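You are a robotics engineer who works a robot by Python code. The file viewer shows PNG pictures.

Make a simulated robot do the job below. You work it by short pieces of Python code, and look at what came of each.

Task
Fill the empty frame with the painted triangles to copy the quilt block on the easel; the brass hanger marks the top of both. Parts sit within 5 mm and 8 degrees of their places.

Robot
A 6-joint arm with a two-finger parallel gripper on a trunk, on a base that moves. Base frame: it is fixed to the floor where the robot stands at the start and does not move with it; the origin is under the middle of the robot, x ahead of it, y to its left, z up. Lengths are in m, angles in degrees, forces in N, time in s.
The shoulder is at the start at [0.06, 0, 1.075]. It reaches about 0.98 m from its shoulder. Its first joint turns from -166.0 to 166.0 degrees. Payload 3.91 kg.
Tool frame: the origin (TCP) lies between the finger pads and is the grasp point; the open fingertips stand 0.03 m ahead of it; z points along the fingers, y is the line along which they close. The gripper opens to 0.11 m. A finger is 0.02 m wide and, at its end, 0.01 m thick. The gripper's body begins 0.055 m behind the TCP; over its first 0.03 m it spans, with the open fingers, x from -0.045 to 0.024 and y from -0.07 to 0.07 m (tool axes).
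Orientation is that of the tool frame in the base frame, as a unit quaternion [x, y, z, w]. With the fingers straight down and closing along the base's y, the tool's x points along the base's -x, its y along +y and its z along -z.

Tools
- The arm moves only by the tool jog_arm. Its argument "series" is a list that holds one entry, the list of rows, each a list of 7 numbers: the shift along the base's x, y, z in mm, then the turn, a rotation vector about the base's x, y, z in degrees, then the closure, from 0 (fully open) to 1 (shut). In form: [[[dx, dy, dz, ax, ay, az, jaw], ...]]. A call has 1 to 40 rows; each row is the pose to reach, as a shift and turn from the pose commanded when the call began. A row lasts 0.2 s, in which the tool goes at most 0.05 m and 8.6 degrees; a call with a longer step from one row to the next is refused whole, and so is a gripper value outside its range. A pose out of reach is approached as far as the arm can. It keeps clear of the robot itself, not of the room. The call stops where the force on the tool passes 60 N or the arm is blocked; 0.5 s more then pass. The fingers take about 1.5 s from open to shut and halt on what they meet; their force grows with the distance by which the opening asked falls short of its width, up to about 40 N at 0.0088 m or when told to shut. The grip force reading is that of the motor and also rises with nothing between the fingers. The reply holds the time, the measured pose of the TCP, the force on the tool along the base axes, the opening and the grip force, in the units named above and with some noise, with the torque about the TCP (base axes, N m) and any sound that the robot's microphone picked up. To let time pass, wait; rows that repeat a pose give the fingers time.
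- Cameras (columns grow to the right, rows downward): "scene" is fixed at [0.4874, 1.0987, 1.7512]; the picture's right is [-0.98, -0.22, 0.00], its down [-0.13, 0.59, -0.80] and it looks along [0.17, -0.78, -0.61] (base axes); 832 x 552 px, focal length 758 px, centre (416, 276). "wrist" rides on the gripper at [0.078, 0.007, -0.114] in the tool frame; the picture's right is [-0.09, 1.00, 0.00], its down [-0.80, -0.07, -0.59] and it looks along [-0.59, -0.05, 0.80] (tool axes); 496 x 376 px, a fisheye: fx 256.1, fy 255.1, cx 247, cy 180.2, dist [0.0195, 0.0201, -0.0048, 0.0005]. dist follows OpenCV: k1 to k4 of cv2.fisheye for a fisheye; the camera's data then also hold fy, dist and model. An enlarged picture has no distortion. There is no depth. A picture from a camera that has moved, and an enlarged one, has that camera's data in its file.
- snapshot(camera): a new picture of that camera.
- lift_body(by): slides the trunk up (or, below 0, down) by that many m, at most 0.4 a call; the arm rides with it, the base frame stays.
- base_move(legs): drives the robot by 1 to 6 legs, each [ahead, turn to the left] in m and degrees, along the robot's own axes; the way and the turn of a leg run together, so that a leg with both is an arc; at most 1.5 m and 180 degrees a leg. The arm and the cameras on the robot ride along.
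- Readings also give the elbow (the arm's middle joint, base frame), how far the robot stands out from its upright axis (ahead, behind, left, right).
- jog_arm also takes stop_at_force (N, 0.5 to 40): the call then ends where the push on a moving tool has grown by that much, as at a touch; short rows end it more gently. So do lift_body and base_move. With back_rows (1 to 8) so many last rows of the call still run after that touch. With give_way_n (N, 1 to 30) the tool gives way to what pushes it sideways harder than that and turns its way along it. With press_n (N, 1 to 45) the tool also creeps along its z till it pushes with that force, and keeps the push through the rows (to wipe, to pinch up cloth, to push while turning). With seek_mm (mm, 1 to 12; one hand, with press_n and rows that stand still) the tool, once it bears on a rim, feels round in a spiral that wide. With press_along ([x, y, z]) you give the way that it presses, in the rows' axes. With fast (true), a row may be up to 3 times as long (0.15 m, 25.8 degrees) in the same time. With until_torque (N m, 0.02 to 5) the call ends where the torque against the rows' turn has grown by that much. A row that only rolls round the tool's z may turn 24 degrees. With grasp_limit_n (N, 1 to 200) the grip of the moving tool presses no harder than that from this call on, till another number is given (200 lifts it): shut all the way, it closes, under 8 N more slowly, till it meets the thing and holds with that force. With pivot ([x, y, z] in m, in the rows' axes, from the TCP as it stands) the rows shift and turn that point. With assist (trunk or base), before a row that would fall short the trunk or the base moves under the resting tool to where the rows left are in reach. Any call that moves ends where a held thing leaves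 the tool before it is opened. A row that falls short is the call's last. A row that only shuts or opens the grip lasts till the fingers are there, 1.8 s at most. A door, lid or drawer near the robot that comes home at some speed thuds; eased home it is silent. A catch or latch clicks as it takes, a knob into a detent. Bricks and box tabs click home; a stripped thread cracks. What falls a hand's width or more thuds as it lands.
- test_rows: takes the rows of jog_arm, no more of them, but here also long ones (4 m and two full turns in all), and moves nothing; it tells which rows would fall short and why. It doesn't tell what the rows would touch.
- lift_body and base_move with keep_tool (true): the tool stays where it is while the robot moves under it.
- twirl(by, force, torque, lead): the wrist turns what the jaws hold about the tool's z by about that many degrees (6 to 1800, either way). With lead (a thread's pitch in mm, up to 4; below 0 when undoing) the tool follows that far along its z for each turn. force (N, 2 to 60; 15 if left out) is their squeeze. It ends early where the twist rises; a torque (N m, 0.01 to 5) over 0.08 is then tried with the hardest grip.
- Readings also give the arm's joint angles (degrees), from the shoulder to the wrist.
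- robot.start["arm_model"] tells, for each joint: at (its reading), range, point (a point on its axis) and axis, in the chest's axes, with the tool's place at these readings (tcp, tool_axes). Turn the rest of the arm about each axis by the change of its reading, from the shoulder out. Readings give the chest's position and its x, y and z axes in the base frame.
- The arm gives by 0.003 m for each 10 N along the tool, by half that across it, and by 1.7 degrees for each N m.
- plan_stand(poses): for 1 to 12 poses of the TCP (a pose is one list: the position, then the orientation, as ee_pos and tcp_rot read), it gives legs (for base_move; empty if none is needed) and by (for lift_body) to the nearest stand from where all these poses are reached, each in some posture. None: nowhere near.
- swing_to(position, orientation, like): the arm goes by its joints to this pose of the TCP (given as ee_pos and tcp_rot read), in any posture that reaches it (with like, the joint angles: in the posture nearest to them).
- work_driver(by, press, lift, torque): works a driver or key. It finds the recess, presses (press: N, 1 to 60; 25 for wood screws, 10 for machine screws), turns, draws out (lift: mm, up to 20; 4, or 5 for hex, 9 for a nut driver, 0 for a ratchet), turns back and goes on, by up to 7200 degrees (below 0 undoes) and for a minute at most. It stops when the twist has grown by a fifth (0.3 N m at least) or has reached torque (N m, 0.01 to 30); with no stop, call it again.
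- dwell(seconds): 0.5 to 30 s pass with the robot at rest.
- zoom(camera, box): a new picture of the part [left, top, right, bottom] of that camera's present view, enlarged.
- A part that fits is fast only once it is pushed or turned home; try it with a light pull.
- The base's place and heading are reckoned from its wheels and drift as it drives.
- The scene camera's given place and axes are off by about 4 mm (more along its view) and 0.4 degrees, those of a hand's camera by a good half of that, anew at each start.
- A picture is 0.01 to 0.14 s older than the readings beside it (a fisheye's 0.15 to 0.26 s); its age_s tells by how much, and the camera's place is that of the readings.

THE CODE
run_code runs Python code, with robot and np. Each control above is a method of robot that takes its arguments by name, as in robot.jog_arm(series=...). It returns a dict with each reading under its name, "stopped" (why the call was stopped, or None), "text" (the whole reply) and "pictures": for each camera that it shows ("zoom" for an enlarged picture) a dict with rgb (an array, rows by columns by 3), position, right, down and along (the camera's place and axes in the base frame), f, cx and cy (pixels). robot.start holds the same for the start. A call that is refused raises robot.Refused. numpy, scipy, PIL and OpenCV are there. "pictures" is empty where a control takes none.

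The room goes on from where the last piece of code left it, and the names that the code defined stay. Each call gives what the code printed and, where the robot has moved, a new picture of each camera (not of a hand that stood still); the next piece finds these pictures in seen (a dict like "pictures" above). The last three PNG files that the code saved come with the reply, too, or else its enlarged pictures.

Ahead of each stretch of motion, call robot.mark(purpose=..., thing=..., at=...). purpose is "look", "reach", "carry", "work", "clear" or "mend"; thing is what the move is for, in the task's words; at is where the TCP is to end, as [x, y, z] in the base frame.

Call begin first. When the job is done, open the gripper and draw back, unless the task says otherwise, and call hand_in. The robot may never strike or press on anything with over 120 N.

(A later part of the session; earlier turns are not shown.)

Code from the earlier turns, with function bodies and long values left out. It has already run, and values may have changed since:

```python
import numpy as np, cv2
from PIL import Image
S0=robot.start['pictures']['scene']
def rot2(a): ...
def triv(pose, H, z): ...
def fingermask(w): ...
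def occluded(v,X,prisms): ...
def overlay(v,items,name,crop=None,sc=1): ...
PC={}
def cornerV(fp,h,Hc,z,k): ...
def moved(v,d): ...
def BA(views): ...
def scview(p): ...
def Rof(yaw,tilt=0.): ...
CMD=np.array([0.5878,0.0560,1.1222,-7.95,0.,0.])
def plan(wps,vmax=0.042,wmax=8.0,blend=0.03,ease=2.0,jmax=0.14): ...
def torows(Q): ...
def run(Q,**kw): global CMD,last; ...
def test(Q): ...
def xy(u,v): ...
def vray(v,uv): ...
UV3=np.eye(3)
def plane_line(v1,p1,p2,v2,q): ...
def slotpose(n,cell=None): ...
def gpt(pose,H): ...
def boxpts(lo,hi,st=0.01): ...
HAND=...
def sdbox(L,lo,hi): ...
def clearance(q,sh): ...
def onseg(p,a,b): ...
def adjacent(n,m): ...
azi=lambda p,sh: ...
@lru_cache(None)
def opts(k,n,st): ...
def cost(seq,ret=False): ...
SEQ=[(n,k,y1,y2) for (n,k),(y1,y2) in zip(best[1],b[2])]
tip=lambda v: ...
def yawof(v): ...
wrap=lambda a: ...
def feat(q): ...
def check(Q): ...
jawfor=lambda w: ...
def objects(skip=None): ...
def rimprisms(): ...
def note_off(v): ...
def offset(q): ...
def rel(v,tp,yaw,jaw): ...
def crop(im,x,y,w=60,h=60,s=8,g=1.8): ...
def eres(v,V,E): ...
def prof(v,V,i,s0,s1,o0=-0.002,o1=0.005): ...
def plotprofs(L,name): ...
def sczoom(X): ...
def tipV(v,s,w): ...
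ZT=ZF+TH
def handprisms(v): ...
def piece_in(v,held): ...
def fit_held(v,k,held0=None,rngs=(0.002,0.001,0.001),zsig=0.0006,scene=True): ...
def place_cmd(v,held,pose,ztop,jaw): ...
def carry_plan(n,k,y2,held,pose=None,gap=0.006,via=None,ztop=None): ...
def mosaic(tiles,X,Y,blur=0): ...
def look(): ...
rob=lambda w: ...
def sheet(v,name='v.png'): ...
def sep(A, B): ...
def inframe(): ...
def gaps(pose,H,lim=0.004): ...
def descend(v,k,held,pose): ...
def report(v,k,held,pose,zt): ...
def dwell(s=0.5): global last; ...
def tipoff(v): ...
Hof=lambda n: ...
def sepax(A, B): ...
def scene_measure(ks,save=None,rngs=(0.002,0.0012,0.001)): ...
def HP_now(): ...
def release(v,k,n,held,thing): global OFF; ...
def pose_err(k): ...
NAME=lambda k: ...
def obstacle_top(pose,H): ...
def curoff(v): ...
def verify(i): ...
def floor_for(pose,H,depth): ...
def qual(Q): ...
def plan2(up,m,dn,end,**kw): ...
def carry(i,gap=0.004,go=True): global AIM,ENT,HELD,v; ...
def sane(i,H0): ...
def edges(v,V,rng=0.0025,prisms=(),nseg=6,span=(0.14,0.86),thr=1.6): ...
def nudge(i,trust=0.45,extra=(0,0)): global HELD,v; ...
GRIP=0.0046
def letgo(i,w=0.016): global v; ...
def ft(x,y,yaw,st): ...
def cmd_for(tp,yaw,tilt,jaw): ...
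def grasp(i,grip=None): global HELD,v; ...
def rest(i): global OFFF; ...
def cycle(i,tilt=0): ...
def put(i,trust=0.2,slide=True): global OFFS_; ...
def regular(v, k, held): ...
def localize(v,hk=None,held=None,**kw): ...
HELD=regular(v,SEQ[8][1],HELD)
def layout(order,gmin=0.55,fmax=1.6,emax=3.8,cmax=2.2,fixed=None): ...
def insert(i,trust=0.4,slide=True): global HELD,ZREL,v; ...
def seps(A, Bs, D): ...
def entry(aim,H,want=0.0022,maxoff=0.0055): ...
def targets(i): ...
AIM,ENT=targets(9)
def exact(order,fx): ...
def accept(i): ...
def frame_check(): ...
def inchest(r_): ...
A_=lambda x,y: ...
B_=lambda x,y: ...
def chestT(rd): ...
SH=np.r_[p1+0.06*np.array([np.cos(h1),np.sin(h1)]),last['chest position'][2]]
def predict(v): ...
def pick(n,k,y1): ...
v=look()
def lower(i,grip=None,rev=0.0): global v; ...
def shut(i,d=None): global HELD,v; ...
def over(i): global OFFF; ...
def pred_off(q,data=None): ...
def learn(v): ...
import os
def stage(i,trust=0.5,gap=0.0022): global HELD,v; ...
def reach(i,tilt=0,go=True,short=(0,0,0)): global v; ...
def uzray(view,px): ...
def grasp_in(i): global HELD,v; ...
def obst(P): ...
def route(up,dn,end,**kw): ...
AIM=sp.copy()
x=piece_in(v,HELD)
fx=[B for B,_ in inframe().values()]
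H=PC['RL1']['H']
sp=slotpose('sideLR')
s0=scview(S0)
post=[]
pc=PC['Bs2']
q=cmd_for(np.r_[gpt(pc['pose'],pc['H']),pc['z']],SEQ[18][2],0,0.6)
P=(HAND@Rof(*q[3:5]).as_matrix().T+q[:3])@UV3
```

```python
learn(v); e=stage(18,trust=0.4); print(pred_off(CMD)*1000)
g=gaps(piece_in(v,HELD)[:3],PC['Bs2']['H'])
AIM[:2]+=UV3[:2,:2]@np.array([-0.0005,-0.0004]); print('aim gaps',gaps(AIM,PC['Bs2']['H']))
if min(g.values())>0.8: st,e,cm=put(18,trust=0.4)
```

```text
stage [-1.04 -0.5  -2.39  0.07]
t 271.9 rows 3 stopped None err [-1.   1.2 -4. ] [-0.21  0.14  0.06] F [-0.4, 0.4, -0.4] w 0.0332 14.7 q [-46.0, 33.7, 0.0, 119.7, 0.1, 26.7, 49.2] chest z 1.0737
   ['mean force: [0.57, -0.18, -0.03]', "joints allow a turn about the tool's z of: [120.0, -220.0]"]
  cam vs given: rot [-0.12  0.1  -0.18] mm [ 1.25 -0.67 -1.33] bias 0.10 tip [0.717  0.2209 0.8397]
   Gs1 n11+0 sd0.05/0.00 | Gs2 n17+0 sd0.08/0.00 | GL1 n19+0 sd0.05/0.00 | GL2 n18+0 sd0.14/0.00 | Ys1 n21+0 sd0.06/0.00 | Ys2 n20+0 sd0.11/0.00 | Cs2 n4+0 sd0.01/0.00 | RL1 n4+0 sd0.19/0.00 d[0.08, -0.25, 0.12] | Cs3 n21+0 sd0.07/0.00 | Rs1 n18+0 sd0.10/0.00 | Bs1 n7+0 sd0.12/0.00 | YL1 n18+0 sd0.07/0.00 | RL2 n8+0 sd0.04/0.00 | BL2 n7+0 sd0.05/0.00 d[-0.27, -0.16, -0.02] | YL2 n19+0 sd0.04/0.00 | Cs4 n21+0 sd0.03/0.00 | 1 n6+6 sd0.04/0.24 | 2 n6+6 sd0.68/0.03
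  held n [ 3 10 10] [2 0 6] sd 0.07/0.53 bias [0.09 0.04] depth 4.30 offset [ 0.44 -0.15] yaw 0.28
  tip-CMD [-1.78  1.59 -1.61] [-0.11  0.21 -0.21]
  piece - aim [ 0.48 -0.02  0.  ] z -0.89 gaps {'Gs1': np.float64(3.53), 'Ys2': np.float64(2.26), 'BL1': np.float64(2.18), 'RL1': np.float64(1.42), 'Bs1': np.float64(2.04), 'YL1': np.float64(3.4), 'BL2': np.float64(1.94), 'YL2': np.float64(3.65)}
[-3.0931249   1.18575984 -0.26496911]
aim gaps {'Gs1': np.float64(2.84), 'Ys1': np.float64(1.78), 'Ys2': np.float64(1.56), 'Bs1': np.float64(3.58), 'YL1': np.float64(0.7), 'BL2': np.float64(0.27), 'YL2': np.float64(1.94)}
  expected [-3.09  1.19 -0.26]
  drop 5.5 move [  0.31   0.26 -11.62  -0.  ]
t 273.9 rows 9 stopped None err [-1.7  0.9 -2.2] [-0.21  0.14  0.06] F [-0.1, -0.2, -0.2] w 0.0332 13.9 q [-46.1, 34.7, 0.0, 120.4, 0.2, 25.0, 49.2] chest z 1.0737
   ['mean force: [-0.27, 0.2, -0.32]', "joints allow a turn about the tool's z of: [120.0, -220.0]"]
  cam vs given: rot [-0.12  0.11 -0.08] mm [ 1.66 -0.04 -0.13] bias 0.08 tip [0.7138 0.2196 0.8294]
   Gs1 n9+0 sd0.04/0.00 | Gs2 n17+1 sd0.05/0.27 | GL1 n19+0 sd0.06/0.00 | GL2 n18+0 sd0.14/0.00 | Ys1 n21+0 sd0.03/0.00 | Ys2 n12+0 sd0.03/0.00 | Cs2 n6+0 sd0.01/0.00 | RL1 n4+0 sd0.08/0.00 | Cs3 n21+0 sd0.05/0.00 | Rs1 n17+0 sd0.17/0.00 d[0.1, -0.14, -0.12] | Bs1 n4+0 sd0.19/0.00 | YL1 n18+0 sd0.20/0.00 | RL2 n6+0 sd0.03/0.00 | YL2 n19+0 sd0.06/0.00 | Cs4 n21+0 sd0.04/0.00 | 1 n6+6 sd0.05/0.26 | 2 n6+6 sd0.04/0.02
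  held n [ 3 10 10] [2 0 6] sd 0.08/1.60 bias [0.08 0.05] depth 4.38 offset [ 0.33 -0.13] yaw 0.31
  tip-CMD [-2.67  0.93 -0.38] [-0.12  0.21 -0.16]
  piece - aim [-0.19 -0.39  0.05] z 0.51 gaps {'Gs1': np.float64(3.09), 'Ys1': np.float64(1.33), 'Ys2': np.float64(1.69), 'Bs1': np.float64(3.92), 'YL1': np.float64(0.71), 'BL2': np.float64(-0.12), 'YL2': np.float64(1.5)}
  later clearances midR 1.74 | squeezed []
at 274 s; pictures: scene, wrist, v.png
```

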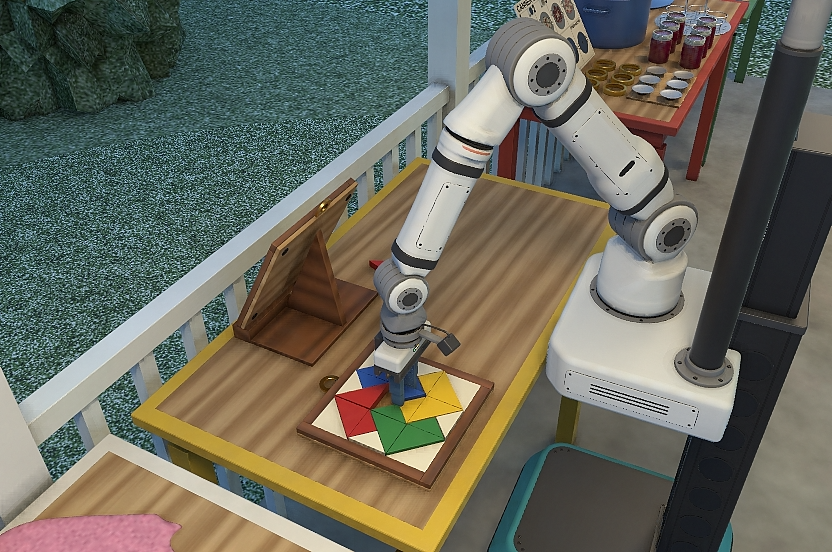

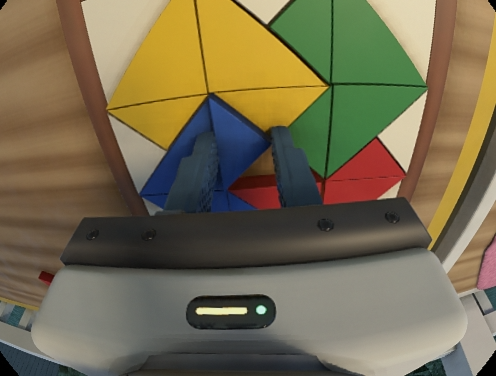

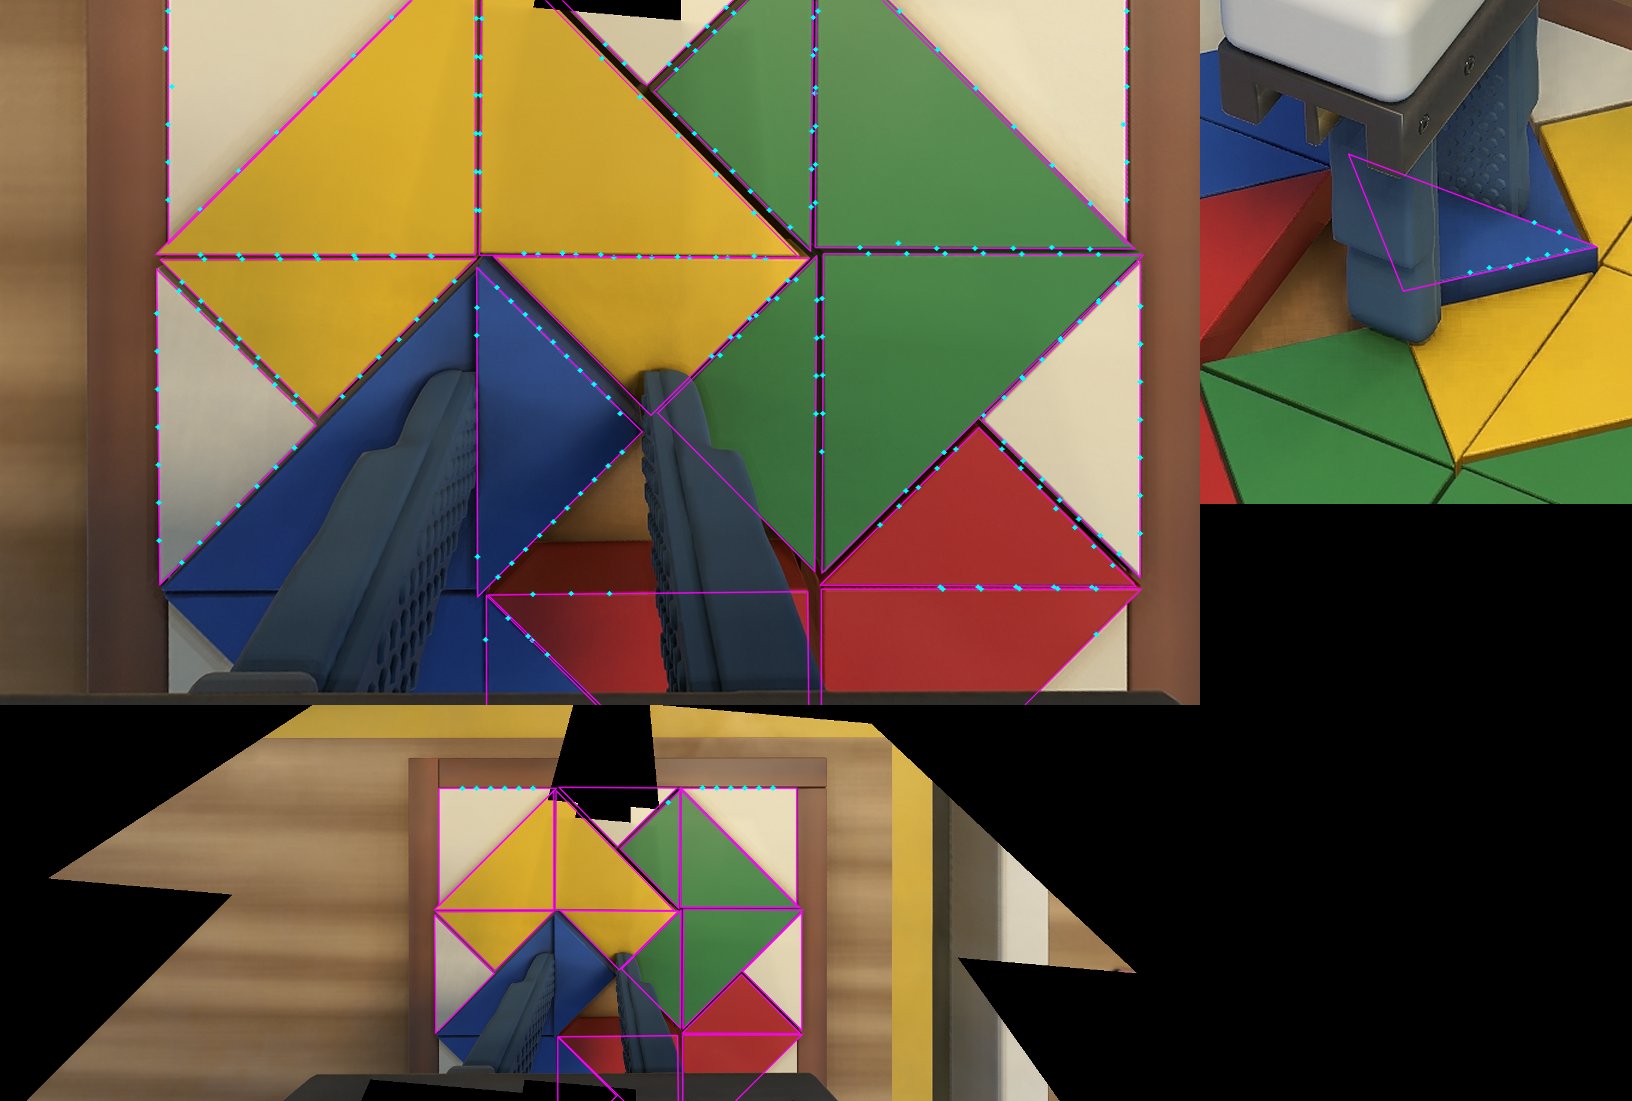

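```python
letgo(18); os.remove('r.png')
pc=PC['Rs2']; y1=SEQ[19][2]
for tl in (0,):
    q=cmd_for(np.r_[gpt(pc['pose'],pc['H']),pc['z']-GRIP],y1,tl,0.6); q2=q.copy(); q2[:3]+=pred_off(q)
    for dz in (0,0.017,0.05):
        q3=q2+[0,0,dz,0,0,0]; P=HAND@Rof(*q3[3:5]).as_matrix().T+q3[:3]; o=obst(P); j=o.argmin()
        print(dz,np.round(clearance(q3,SH),4),'hand',o.min().round(4),HAND[j].round(3),'uvz',(P[j]@UV3).round(3))
reach(19,go=False)
```

```text
t 274.5 rows 1 stopped None err [-1.7  0.9 -2.4] [-0.21  0.14  0.06] F [0.6, 0.1, -0.3] w 0.0492 0.0 q [-46.0, 34.8, 0.0, 120.3, 0.2, 25.0, 49.2] chest z 1.0737
   ['mean force: [0.39, 0.03, -0.33]', "joints allow a turn about the tool's z of: [120.0, -220.0]"]
  cam vs given: rot [-0.1   0.1  -0.11] mm [ 1.6  -0.17 -0.29] bias 0.06 tip [0.7138 0.2194 0.829 ]
   Gs1 n7+0 sd0.02/0.00 | Gs2 n17+1 sd0.06/0.29 | GL1 n19+0 sd0.03/0.00 | GL2 n15+0 sd0.11/0.00 | Ys1 n19+0 sd0.04/0.00 | Ys2 n18+0 sd0.06/0.00 | Cs2 n6+0 sd0.01/0.00 | RL1 n5+0 sd0.10/0.00 d[0.12, -0.1, 0.08] | Cs3 n21+0 sd0.02/0.00 | Rs1 n14+0 sd0.19/0.00 | Bs1 n4+0 sd0.22/0.00 | YL1 n18+0 sd0.13/0.00 | RL2 n5+0 sd0.04/0.00 | BL2 n9+0 sd0.06/0.00 d[-0.13, -0.41, -0.27] | YL2 n19+0 sd0.08/0.00 | Bs2 n21+0 sd0.07/0.00 d[0.2, 0.1, 0.3] | Cs4 n12+0 sd0.01/0.00 | 1 n6+6 sd0.05/0.13 | 2 n6+6 sd0.29/0.03
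  in tool axes: hand moved [ 0.07 -0.1 ] piece moved [0.16 0.15] turned 0.30
t 275.4 rows 2 stopped None err [ 0.6 -1.9 -2.9] [-0.21  0.14  0.06] F [0.3, -0.8, 0.2] w 0.0492 0.1 q [-45.8, 32.2, 0.0, 120.3, 0.1, 27.6, 49.0] chest z 1.0737
   ["joints allow a turn about the tool's z of: [120.0, -220.0]"]
0 [0.0199 0.5152] hand 0.0415 [-0.047  0.022 -0.11 ] uvz [0.89  0.117 0.953]
0.017 [0.0204 0.5146] hand 0.0375 [-0.047  0.022 -0.11 ] uvz [0.89  0.117 0.97 ]
0.05 [0.0307 0.515 ] hand 0.0321 [-0.025  0.06  -0.11 ] uvz [0.853 0.141 1.003]
  bow 0.06 0.67 clear [173 163 139 120 107  98  91  86  61  41  31  28  22  20]
rows 15 min clearance 0.02 reach 0.394 0.518 roll -24.0 49.0
at 275 s; pictures: scene, wrist, 1752_zoom.png, 1753_zoom.png, 1754_zoom.png
```

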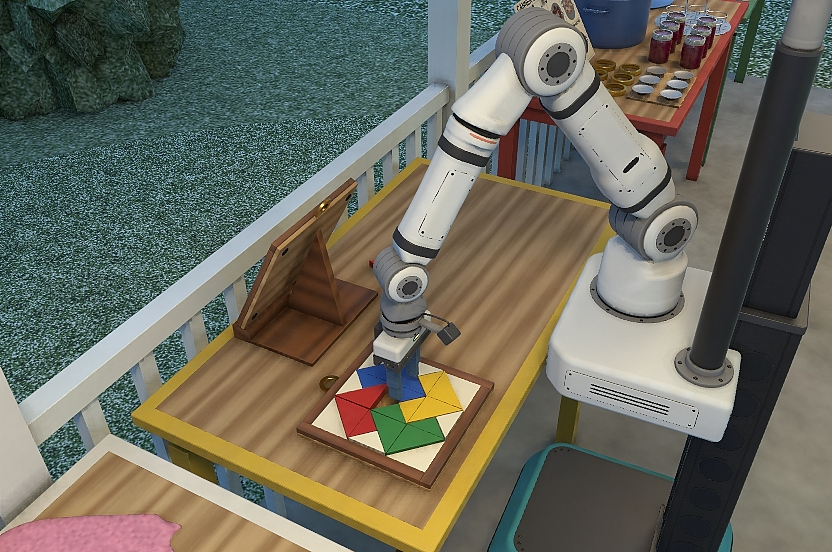

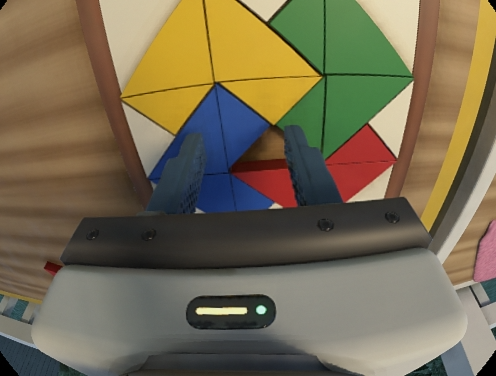

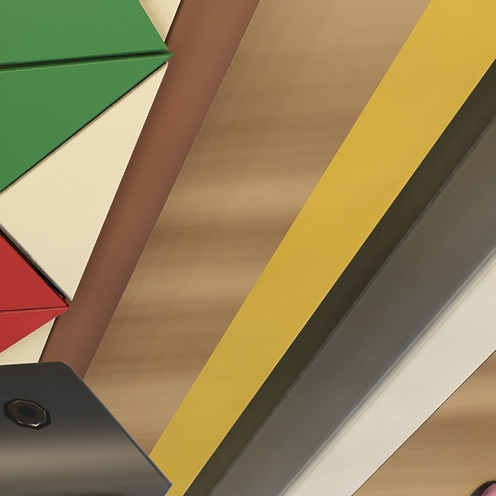

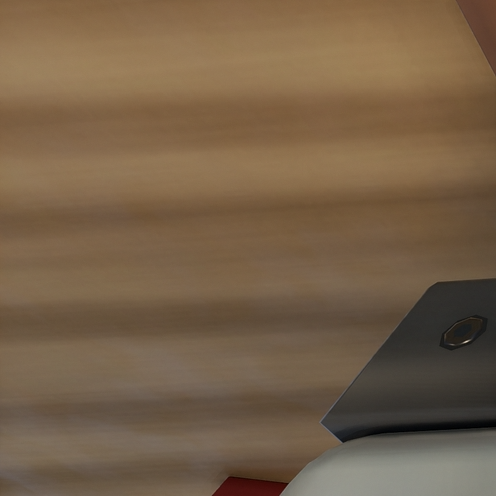

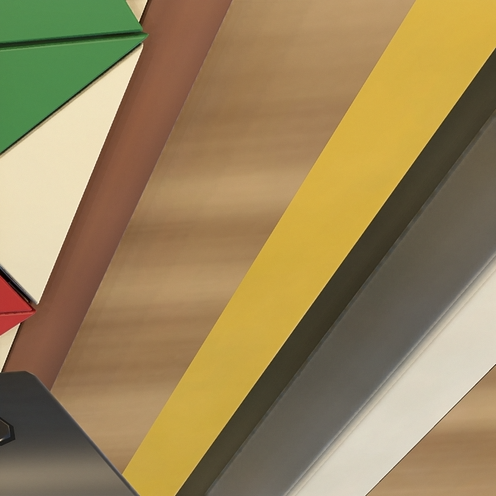

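```python
ok=reach(19,short=-0.012*UV3[:,0]-0.012*UV3[:,1]+[0,0,0.004]); print(ok)
if ok: verify(18); scene_measure(['BL2','RL1','Gs1','Ys2','Rs1','GL2','RL2'])
z=robot.zoom(camera='scene',box=[310,130,460,280])['pictures']['zoom']; Image.fromarray(z['rgb']).save('s.png')
```

```text
bow 0.03 0.67 clear [173 160 131 108  92  83  80  64  43  38  42  36  34]
rows 14 min clearance 0.034 reach 0.41 0.506 roll -25.0 49.0
t 278.3 rows 14 stopped None err [-0.4  0.1 -2.6] [-0.02  0.23  0.07] F [0.8, 1.1, 0.0] w 0.0492 0.0 q [2.6, 39.2, 0.0, 109.1, 0.0, 31.9, -24.9] chest z 1.0738
   ["joints allow a turn about the tool's z of: [190.0, -140.0]"]
  cam vs given: rot [-0.03 -0.1  -0.1 ] mm [ 1.4  -0.52  0.75] bias 0.08 tip [ 0.8346 -0.1586  0.8353]
   Rs2 n21+0 sd0.05/0.00 d[-0.16, 0.06, 0.2]
  tip-CMD [-0.6   2.72  1.63] [-0.02  0.08 -0.16]
  to grasp [ -2.81  -1.51 -18.26]
True
  scene Bs2 [8 8 8] mean -0.01 sd 0.05 moved [-0.47 -0.15 -0.23]
   midB drop 6.0 shift to apex, along [-0.13  0.25] off nominal [-1.24 -0.7   0.13] {'Gs1': 2.98, 'Ys1': 1.16, 'Ys2': 1.58, 'YL1': 0.6, 'BL2': -0.2, 'YL2': 1.36}
  scene BL2 [8 8 8] mean 0.09 sd 0.04 moved [-0.31  0.01 -0.52]
  scene RL1 [8 8 8] mean 0.09 sd 0.07 moved [-0.02 -0.   -0.  ]
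  scene Gs1 [8 8 8] mean 0.03 sd 0.01 moved [ 0.19 -0.01 -0.08]
  scene Ys2 [8 8 8] mean 0.06 sd 0.02 moved [ 0.09  0.02 -0.03]
  scene Rs1 [8 8 8] mean 0.01 sd 0.02 moved [-0.04 -0.06  0.09]
  scene GL2 [8 8 8] mean 0.02 sd 0.02 moved [-0.1   0.01  0.32]
  scene RL2 [8 8 8] mean 0.03 sd 0.05 moved [-0.03  0.27 -0.06]
at 278 s; pictures: scene, wrist, v.png, s.png
```

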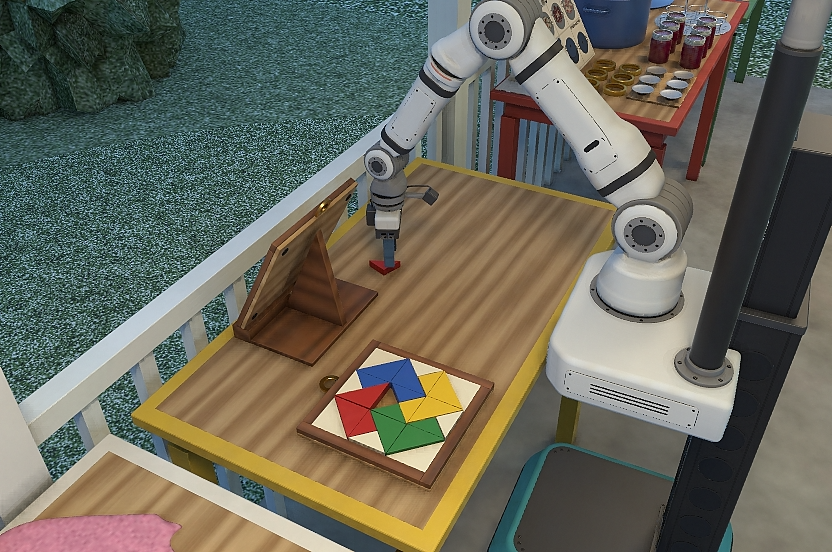

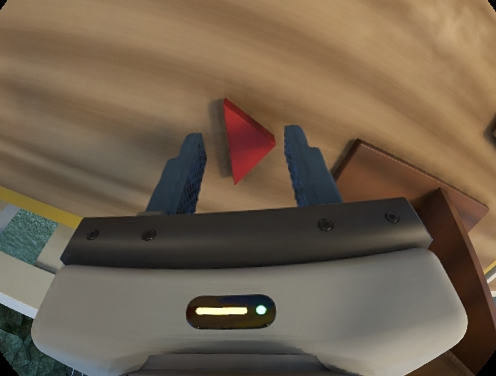

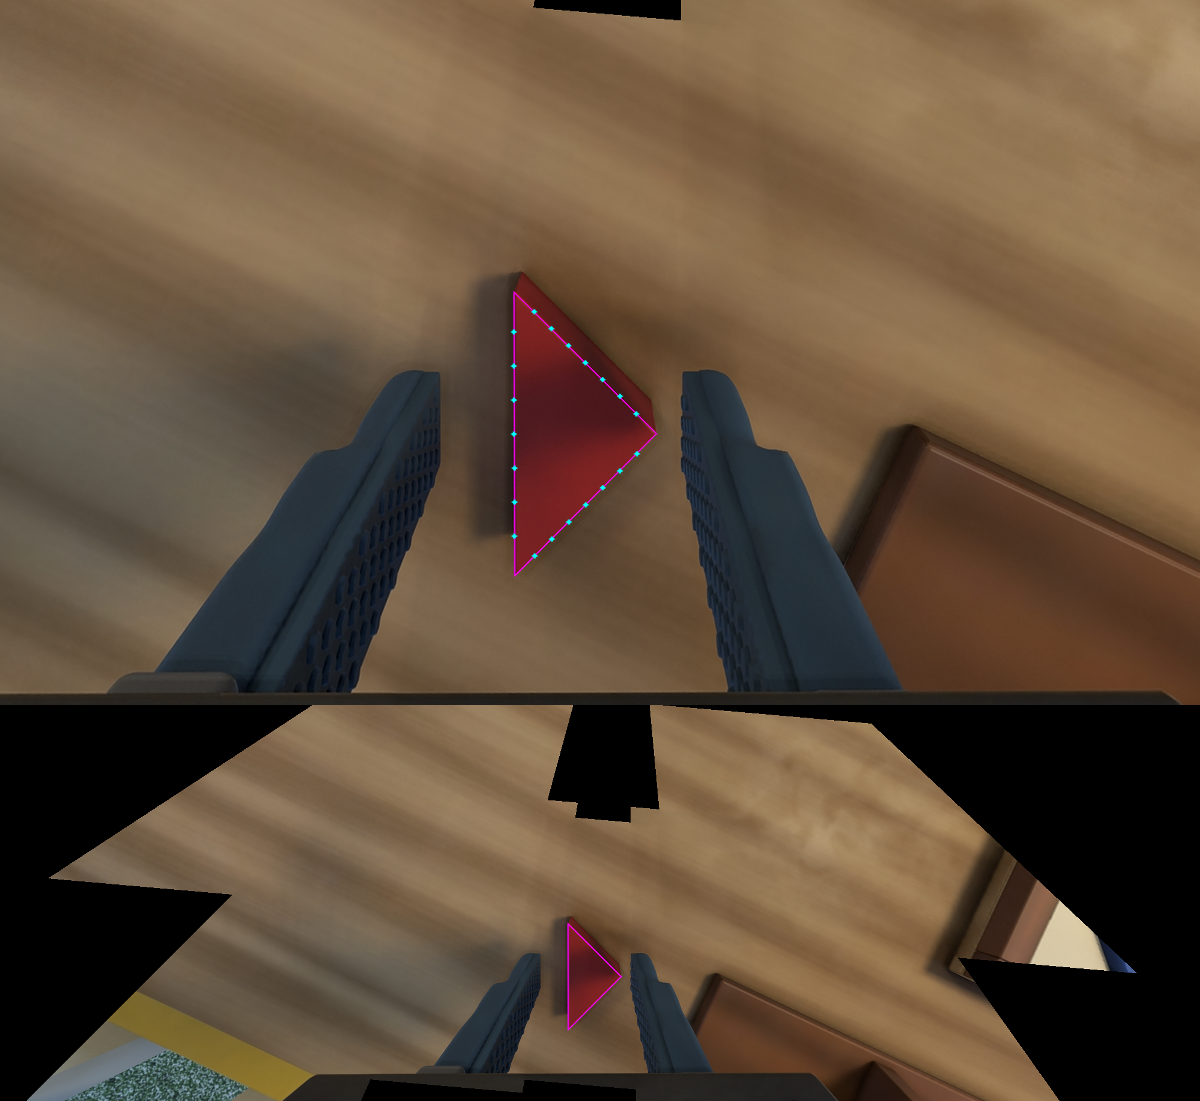

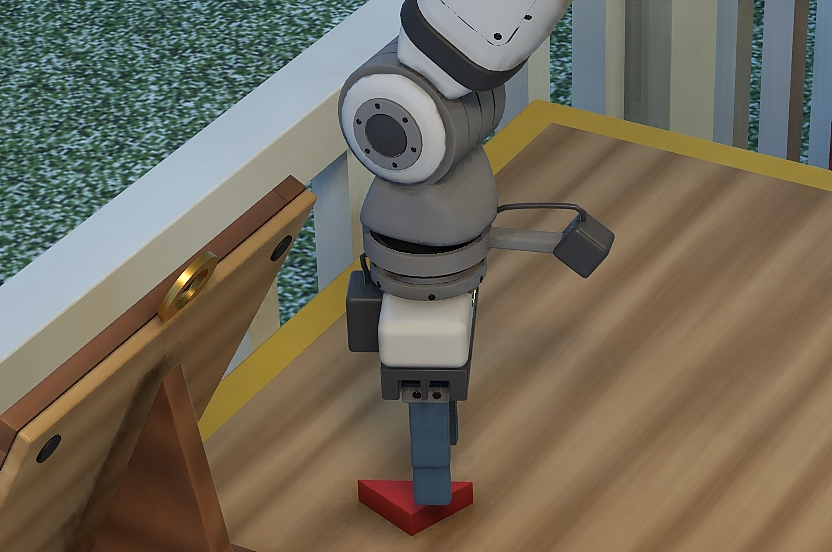

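```python
if grasp_in(19): print(over(19))
```

```text
t 280.2 rows 6 stopped None err [-1.1  1.  -2.7] [0.08 0.35 0.04] F [-0.1, 0.0, 1.2] w 0.0331 16.1 q [1.5, 42.5, 0.0, 107.0, -0.1, 30.8, -24.0] chest z 1.0738
   ["joints allow a turn about the tool's z of: [190.0, -150.0]"]
  cam vs given: rot [-0.06 -0.07 -0.03] mm [ 1.06 -1.32 -0.51] bias 0.08 tip [ 0.8448 -0.1516  0.8128]
   
  held n [ 3 10 10] [2 3 4] sd 0.09/0.12 bias [0.16 0.05] depth 4.84 offset [ 1.61 -0.2 ] yaw 0.19
  tip-CMD [-3.54  2.07  0.46] [-0.05  0.17 -0.05]
  OFFF [-3.15  1.62 -0.31]
  plan: final [ 0.13 -0.  ] entry [ 0.  -0.2] clear 1.79 {'Gs1': 2.87, 'GL2': 3.9, 'Ys2': 1.83, 'BL1': 2.33, 'RL1': 1.8, 'Rs1': 2.42, 'Bs1': 2.73, 'RL2': 3.58, 'BL2': 1.79, 'Bs2': 2.65}
  bow 0.06 0.33 clear [ 21  23  30  33  46  67  76  83  71  74  91 119 144 149 148]
rows 17 min clearance 0.021 reach 0.405 0.517 roll -41.0 -24.0
t 283.7 rows 17 stopped None err [-1.9  2.  -1.4] [-0.05  0.25 -0.21] F [0.1, 0.2, -0.5] w 0.0331 16.2 q [-45.7, 35.0, 0.0, 115.8, 0.2, 29.5, -40.9] chest z 1.0737
   ['mean force: [-0.1, -0.1, -0.79]', "joints allow a turn about the tool's z of: [210.0, -130.0]"]
  cam vs given: rot [-0.1   0.03 -0.25] mm [ 2.89 -0.91 -0.43] bias 0.10 tip [0.7355 0.2311 0.8437]
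   Cs1 n21+0 sd0.02/0.00 d[-0.08, -0.25, -0.07] | Gs2 n17+0 sd0.09/0.00 | GL1 n8+0 sd0.07/0.00 | GL2 n5+0 sd0.04/0.00 | Ys1 n18+0 sd0.06/0.00 d[0.07, -0.16, -0.04] | Ys2 n9+0 sd0.04/0.00 | Cs2 n21+0 sd0.11/0.00 | BL1 n20+0 sd0.04/0.00 d[-0.07, 0.12, 0.1] | RL1 n7+0 sd0.03/0.00 d[0.12, -0.2, 0.35] | Rs1 n6+0 sd0.09/0.00 | Bs1 n21+0 sd0.07/0.00 d[0.27, 0.05, 0.3] | YL1 n17+0 sd0.06/0.00 d[-0.22, 0.26, -0.07] | BL2 n18+0 sd0.12/0.00 d[-0.03, -0.5, 0.01] | YL2 n19+0 sd0.03/0.00 | Bs2 n20+0 sd0.13/0.00 d[0.22, -0.01, 0.29] | Cs4 n7+0 sd0.22/0.00 | 1 n3+0 sd0.00/0.00 | 2 n6+6 sd0.02/0.03 | 3 n6+6 sd0.04/0.10
  held n [ 3 10 10] [3 7 1] sd 0.07/2.45 bias [0.14 0.05] depth 5.01 offset [ 1.63 -0.22] yaw 0.11
  tip-CMD [-3.94  2.07  0.47] [-0.14  0.24 -0.39]
  piece - aim [-0.79  0.4  -0.31] z 0.96 gaps {'Gs1': np.float64(2.26), 'GL2': np.float64(3.37), 'Ys2': np.float64(0.97), 'BL1': np.float64(3.23), 'RL1': np.float64(2.49), 'Rs1': np.float64(2.78), 'RL2': np.float64(3.41), 'BL2': np.float64(2.45), 'Bs2': np.float64(1.74)}
  sane True slip [-0.    0.02 -0.02  0.19] refs 261
True
at 284 s; pictures: scene, wrist, v.png
```

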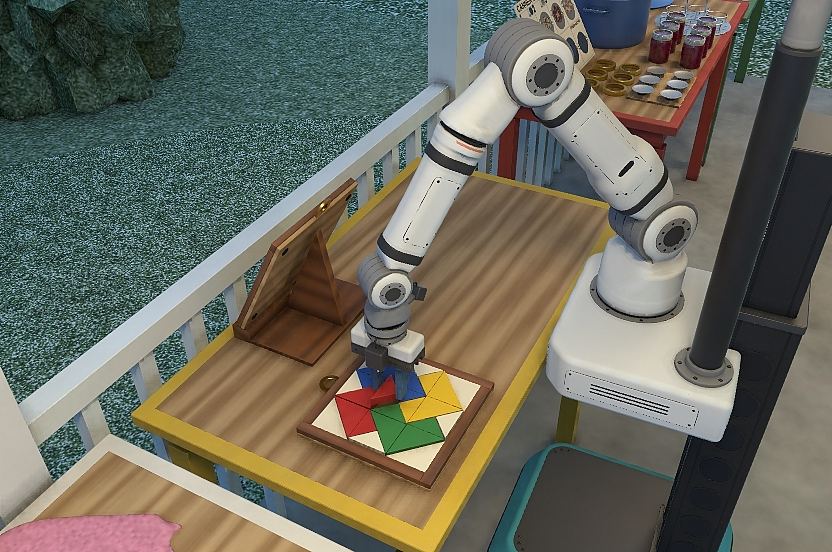

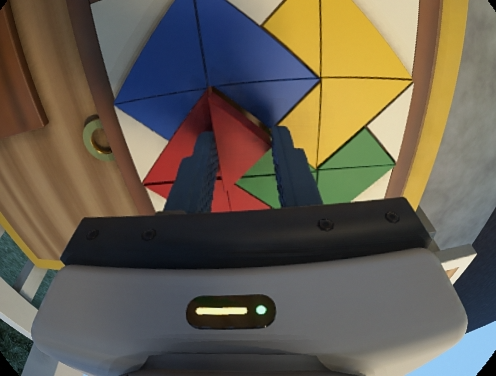

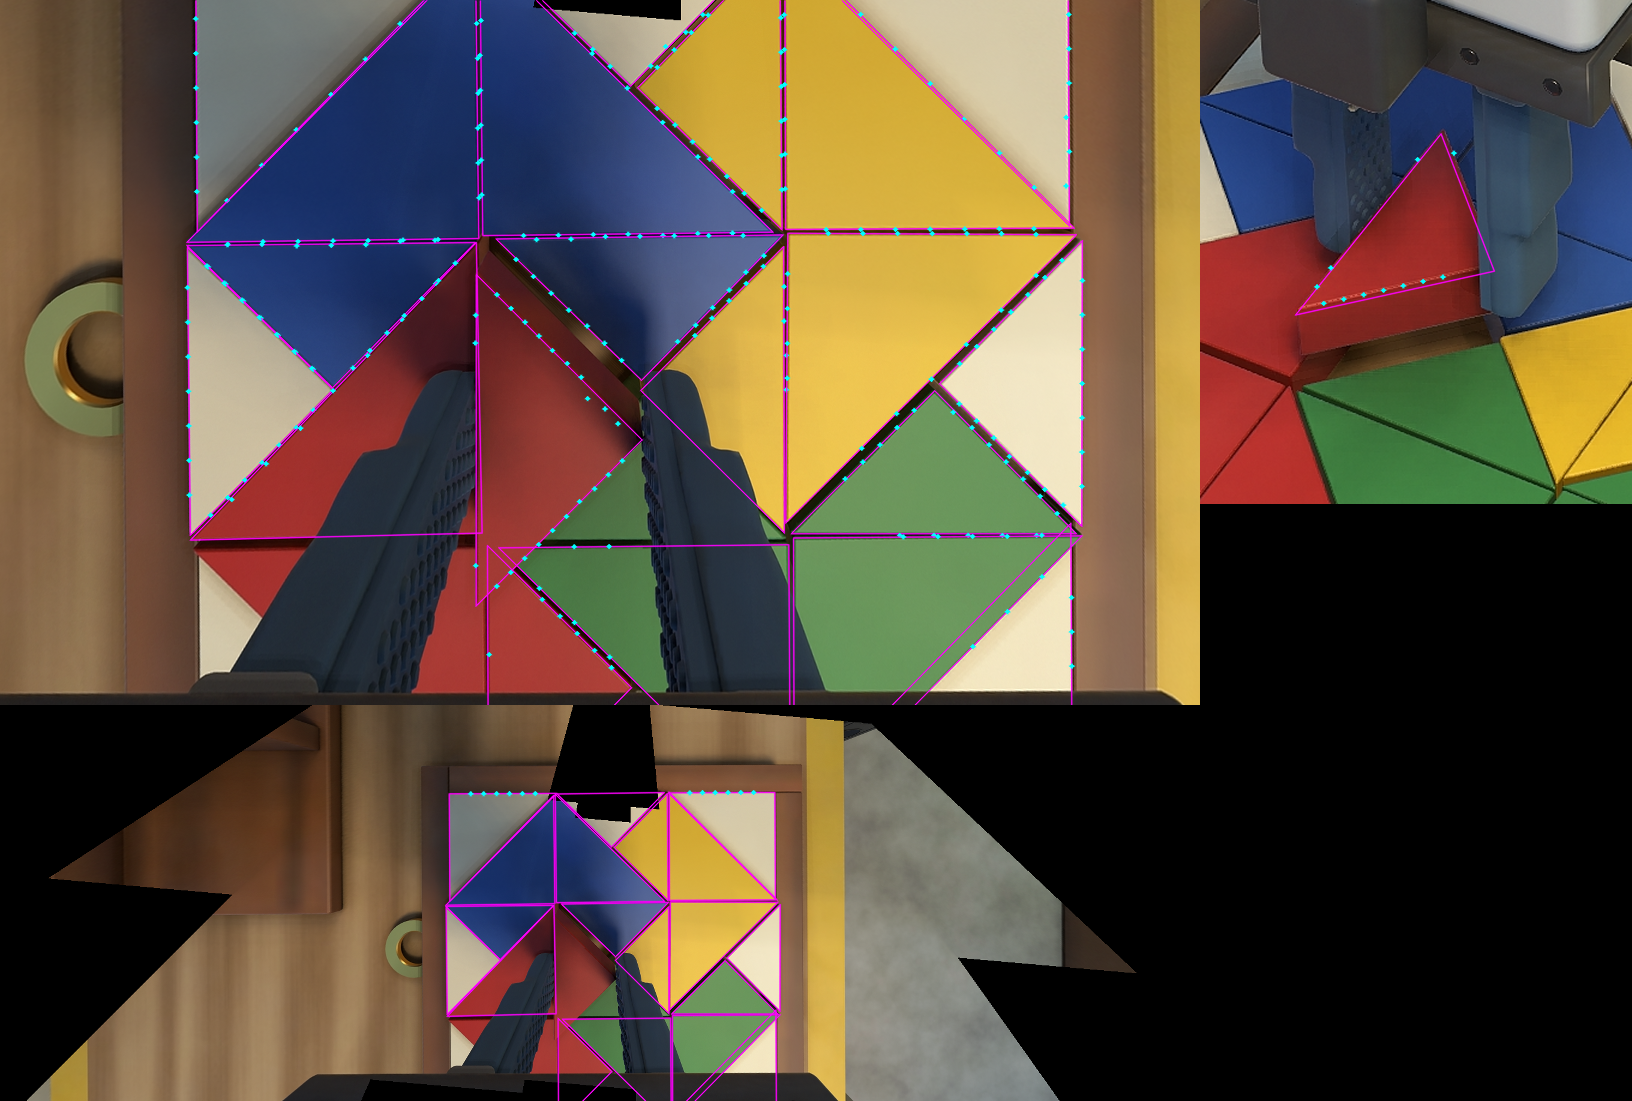

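```python
V=HELD@v['R'].T+v['t']; sv=v['sv']
overlay(sv,sv['items'],'s.png',(270,140,530,380),4)
Image.fromarray(sv['img'].astype(np.uint8)).crop((270,140,530,380)).resize((1040,960),Image.BICUBIC).save('s2.png')
E=sv['items'][0][1]; print(np.c_[E[:,0],eres(sv,V,E)].round(2).tolist())
E=v['items'][-1][1]; print(np.c_[E[:,0],eres(v,V,E)].round(2).tolist())
```

```text
[[0.0, 0.67], [0.0, 0.63], [0.0, 0.34], [1.0, -1.74], [1.0, -1.68], [1.0, -1.67], [1.0, -1.7], [1.0, -1.72], [1.0, -1.77], [1.0, -1.78], [2.0, 0.87]]
[[0.0, 0.2], [0.0, 0.26], [0.0, 0.2], [1.0, 0.03], [1.0, 0.06], [1.0, 0.04], [1.0, 0.08], [1.0, 0.07], [1.0, 0.07], [1.0, -0.21], [1.0, 0.14], [1.0, 0.13], [1.0, 0.13], [2.0, -1.18], [2.0, -0.9], [2.0, -1.3], [2.0, 0.25], [2.0, 0.21], [2.0, -0.04], [2.0, 0.11], [2.0, 0.12], [2.0, 0.08], [2.0, 0.02]]
at 284 s; pictures: s.png, s2.png
```

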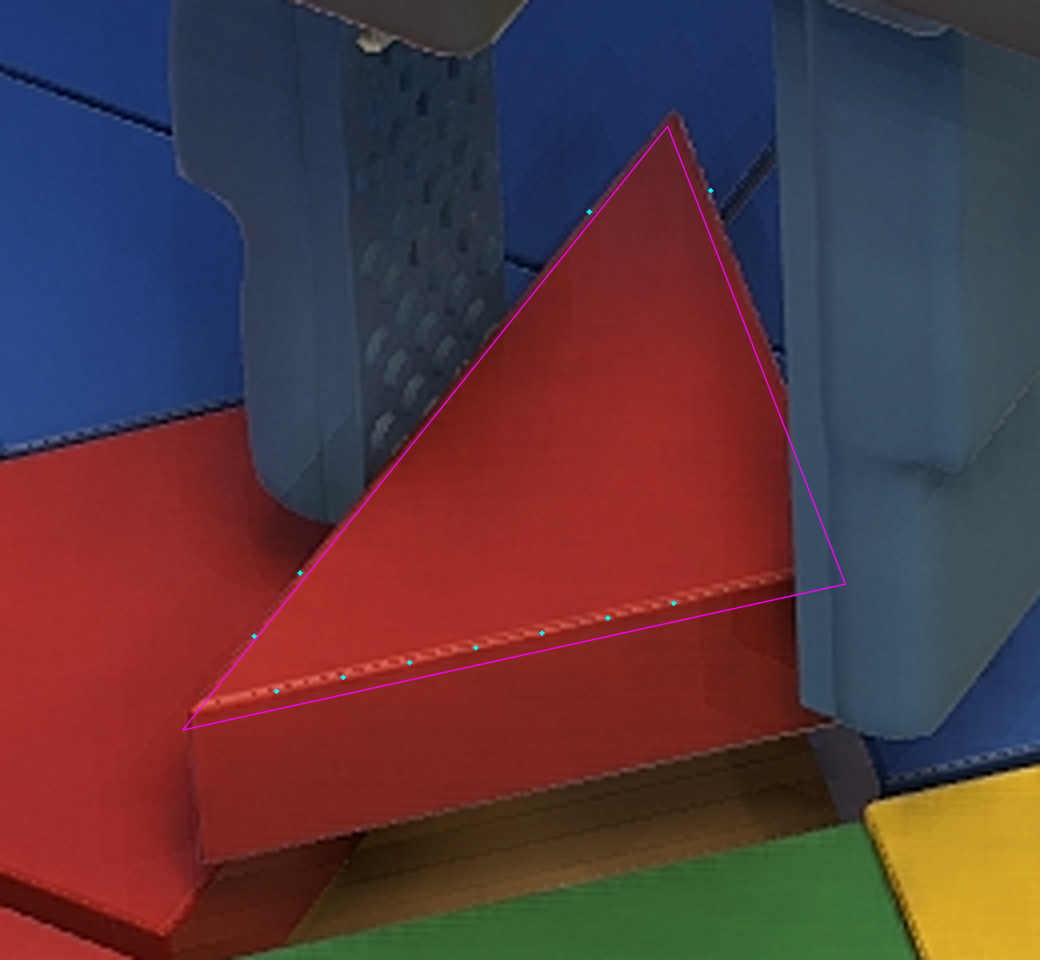

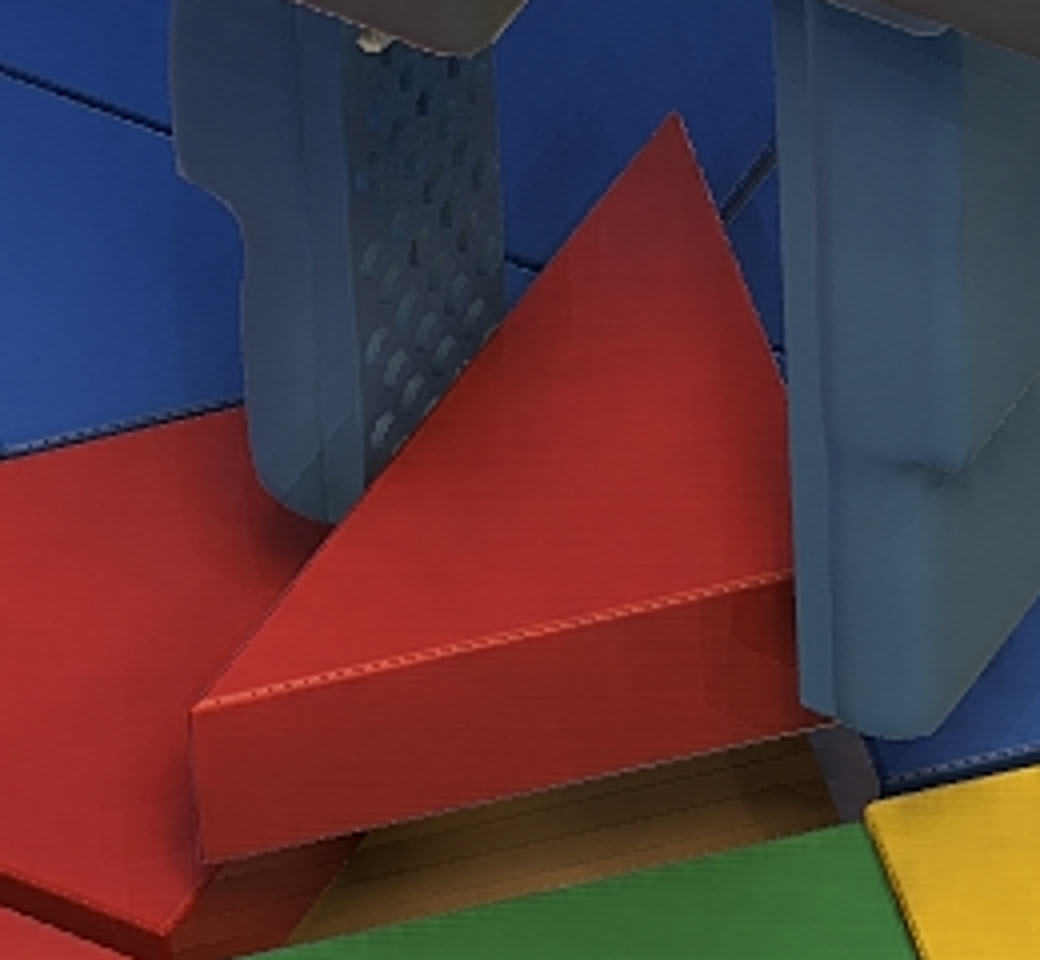

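```python
v_old=v; H_old=HELD.copy()
v=look(); HELD=localize(v,'Rs2',HELD); tipoff(v); report(v,'Rs2',HELD,ENT,ZT+0.02)
V=HELD@v['R'].T+v['t']; sv=v['sv']; overlay(sv,sv['items'],'s.png',(270,140,530,380),4)
E=sv['items'][0][1]; print(np.c_[E[:,0],eres(sv,V,E)].round(2).tolist())
overlay(v,v['items'],'w.png',(700,250,1300,950),1.6)
```

```text
cam vs given: rot [-0.09  0.04 -0.24] mm [ 2.94 -0.97 -0.43] bias 0.10 tip [0.7355 0.2311 0.8437]
   Cs1 n21+0 sd0.02/0.00 | Gs2 n17+0 sd0.09/0.00 | GL1 n8+0 sd0.04/0.00 | GL2 n5+0 sd0.03/0.00 | Ys1 n18+0 sd0.05/0.00 | Ys2 n9+0 sd0.04/0.00 | Cs2 n21+0 sd0.11/0.00 | BL1 n20+0 sd0.05/0.00 | RL1 n7+0 sd0.03/0.00 d[0.13, -0.22, 0.35] | Rs1 n6+0 sd0.09/0.00 d[0.14, 0.01, 0.01] | Bs1 n21+0 sd0.05/0.00 | YL1 n17+0 sd0.07/0.00 | BL2 n18+0 sd0.11/0.00 | YL2 n19+0 sd0.03/0.00 | Bs2 n20+0 sd0.11/0.00 | Cs4 n7+0 sd0.24/0.00 | 1 n3+0 sd0.02/0.00 | 2 n6+6 sd0.01/0.01 | 3 n6+6 sd0.03/0.10
  held n [ 3 10 10] [3 7 1] sd 0.05/2.19 bias [0.13 0.05] depth 5.15 offset [ 1.63 -0.24] yaw 0.02
  tip-CMD [-3.92  2.05  0.48] [-0.13  0.25 -0.39]
  piece - aim [-0.76  0.37 -0.33] z 1.11 gaps {'Gs1': np.float64(2.31), 'GL2': np.float64(3.4), 'Ys2': np.float64(1.01), 'BL1': np.float64(3.22), 'RL1': np.float64(2.44), 'Rs1': np.float64(2.77), 'RL2': np.float64(3.43), 'BL2': np.float64(2.47), 'Bs2': np.float64(1.68)}
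[[0.0, 0.56], [0.0, 0.52], [0.0, 0.22], [1.0, -1.54], [1.0, -1.49], [1.0, -2.53], [1.0, -2.6], [1.0, -1.53], [1.0, -1.58], [1.0, -2.65], [2.0, 1.14]]
at 284 s; pictures: s.png, w.png
```

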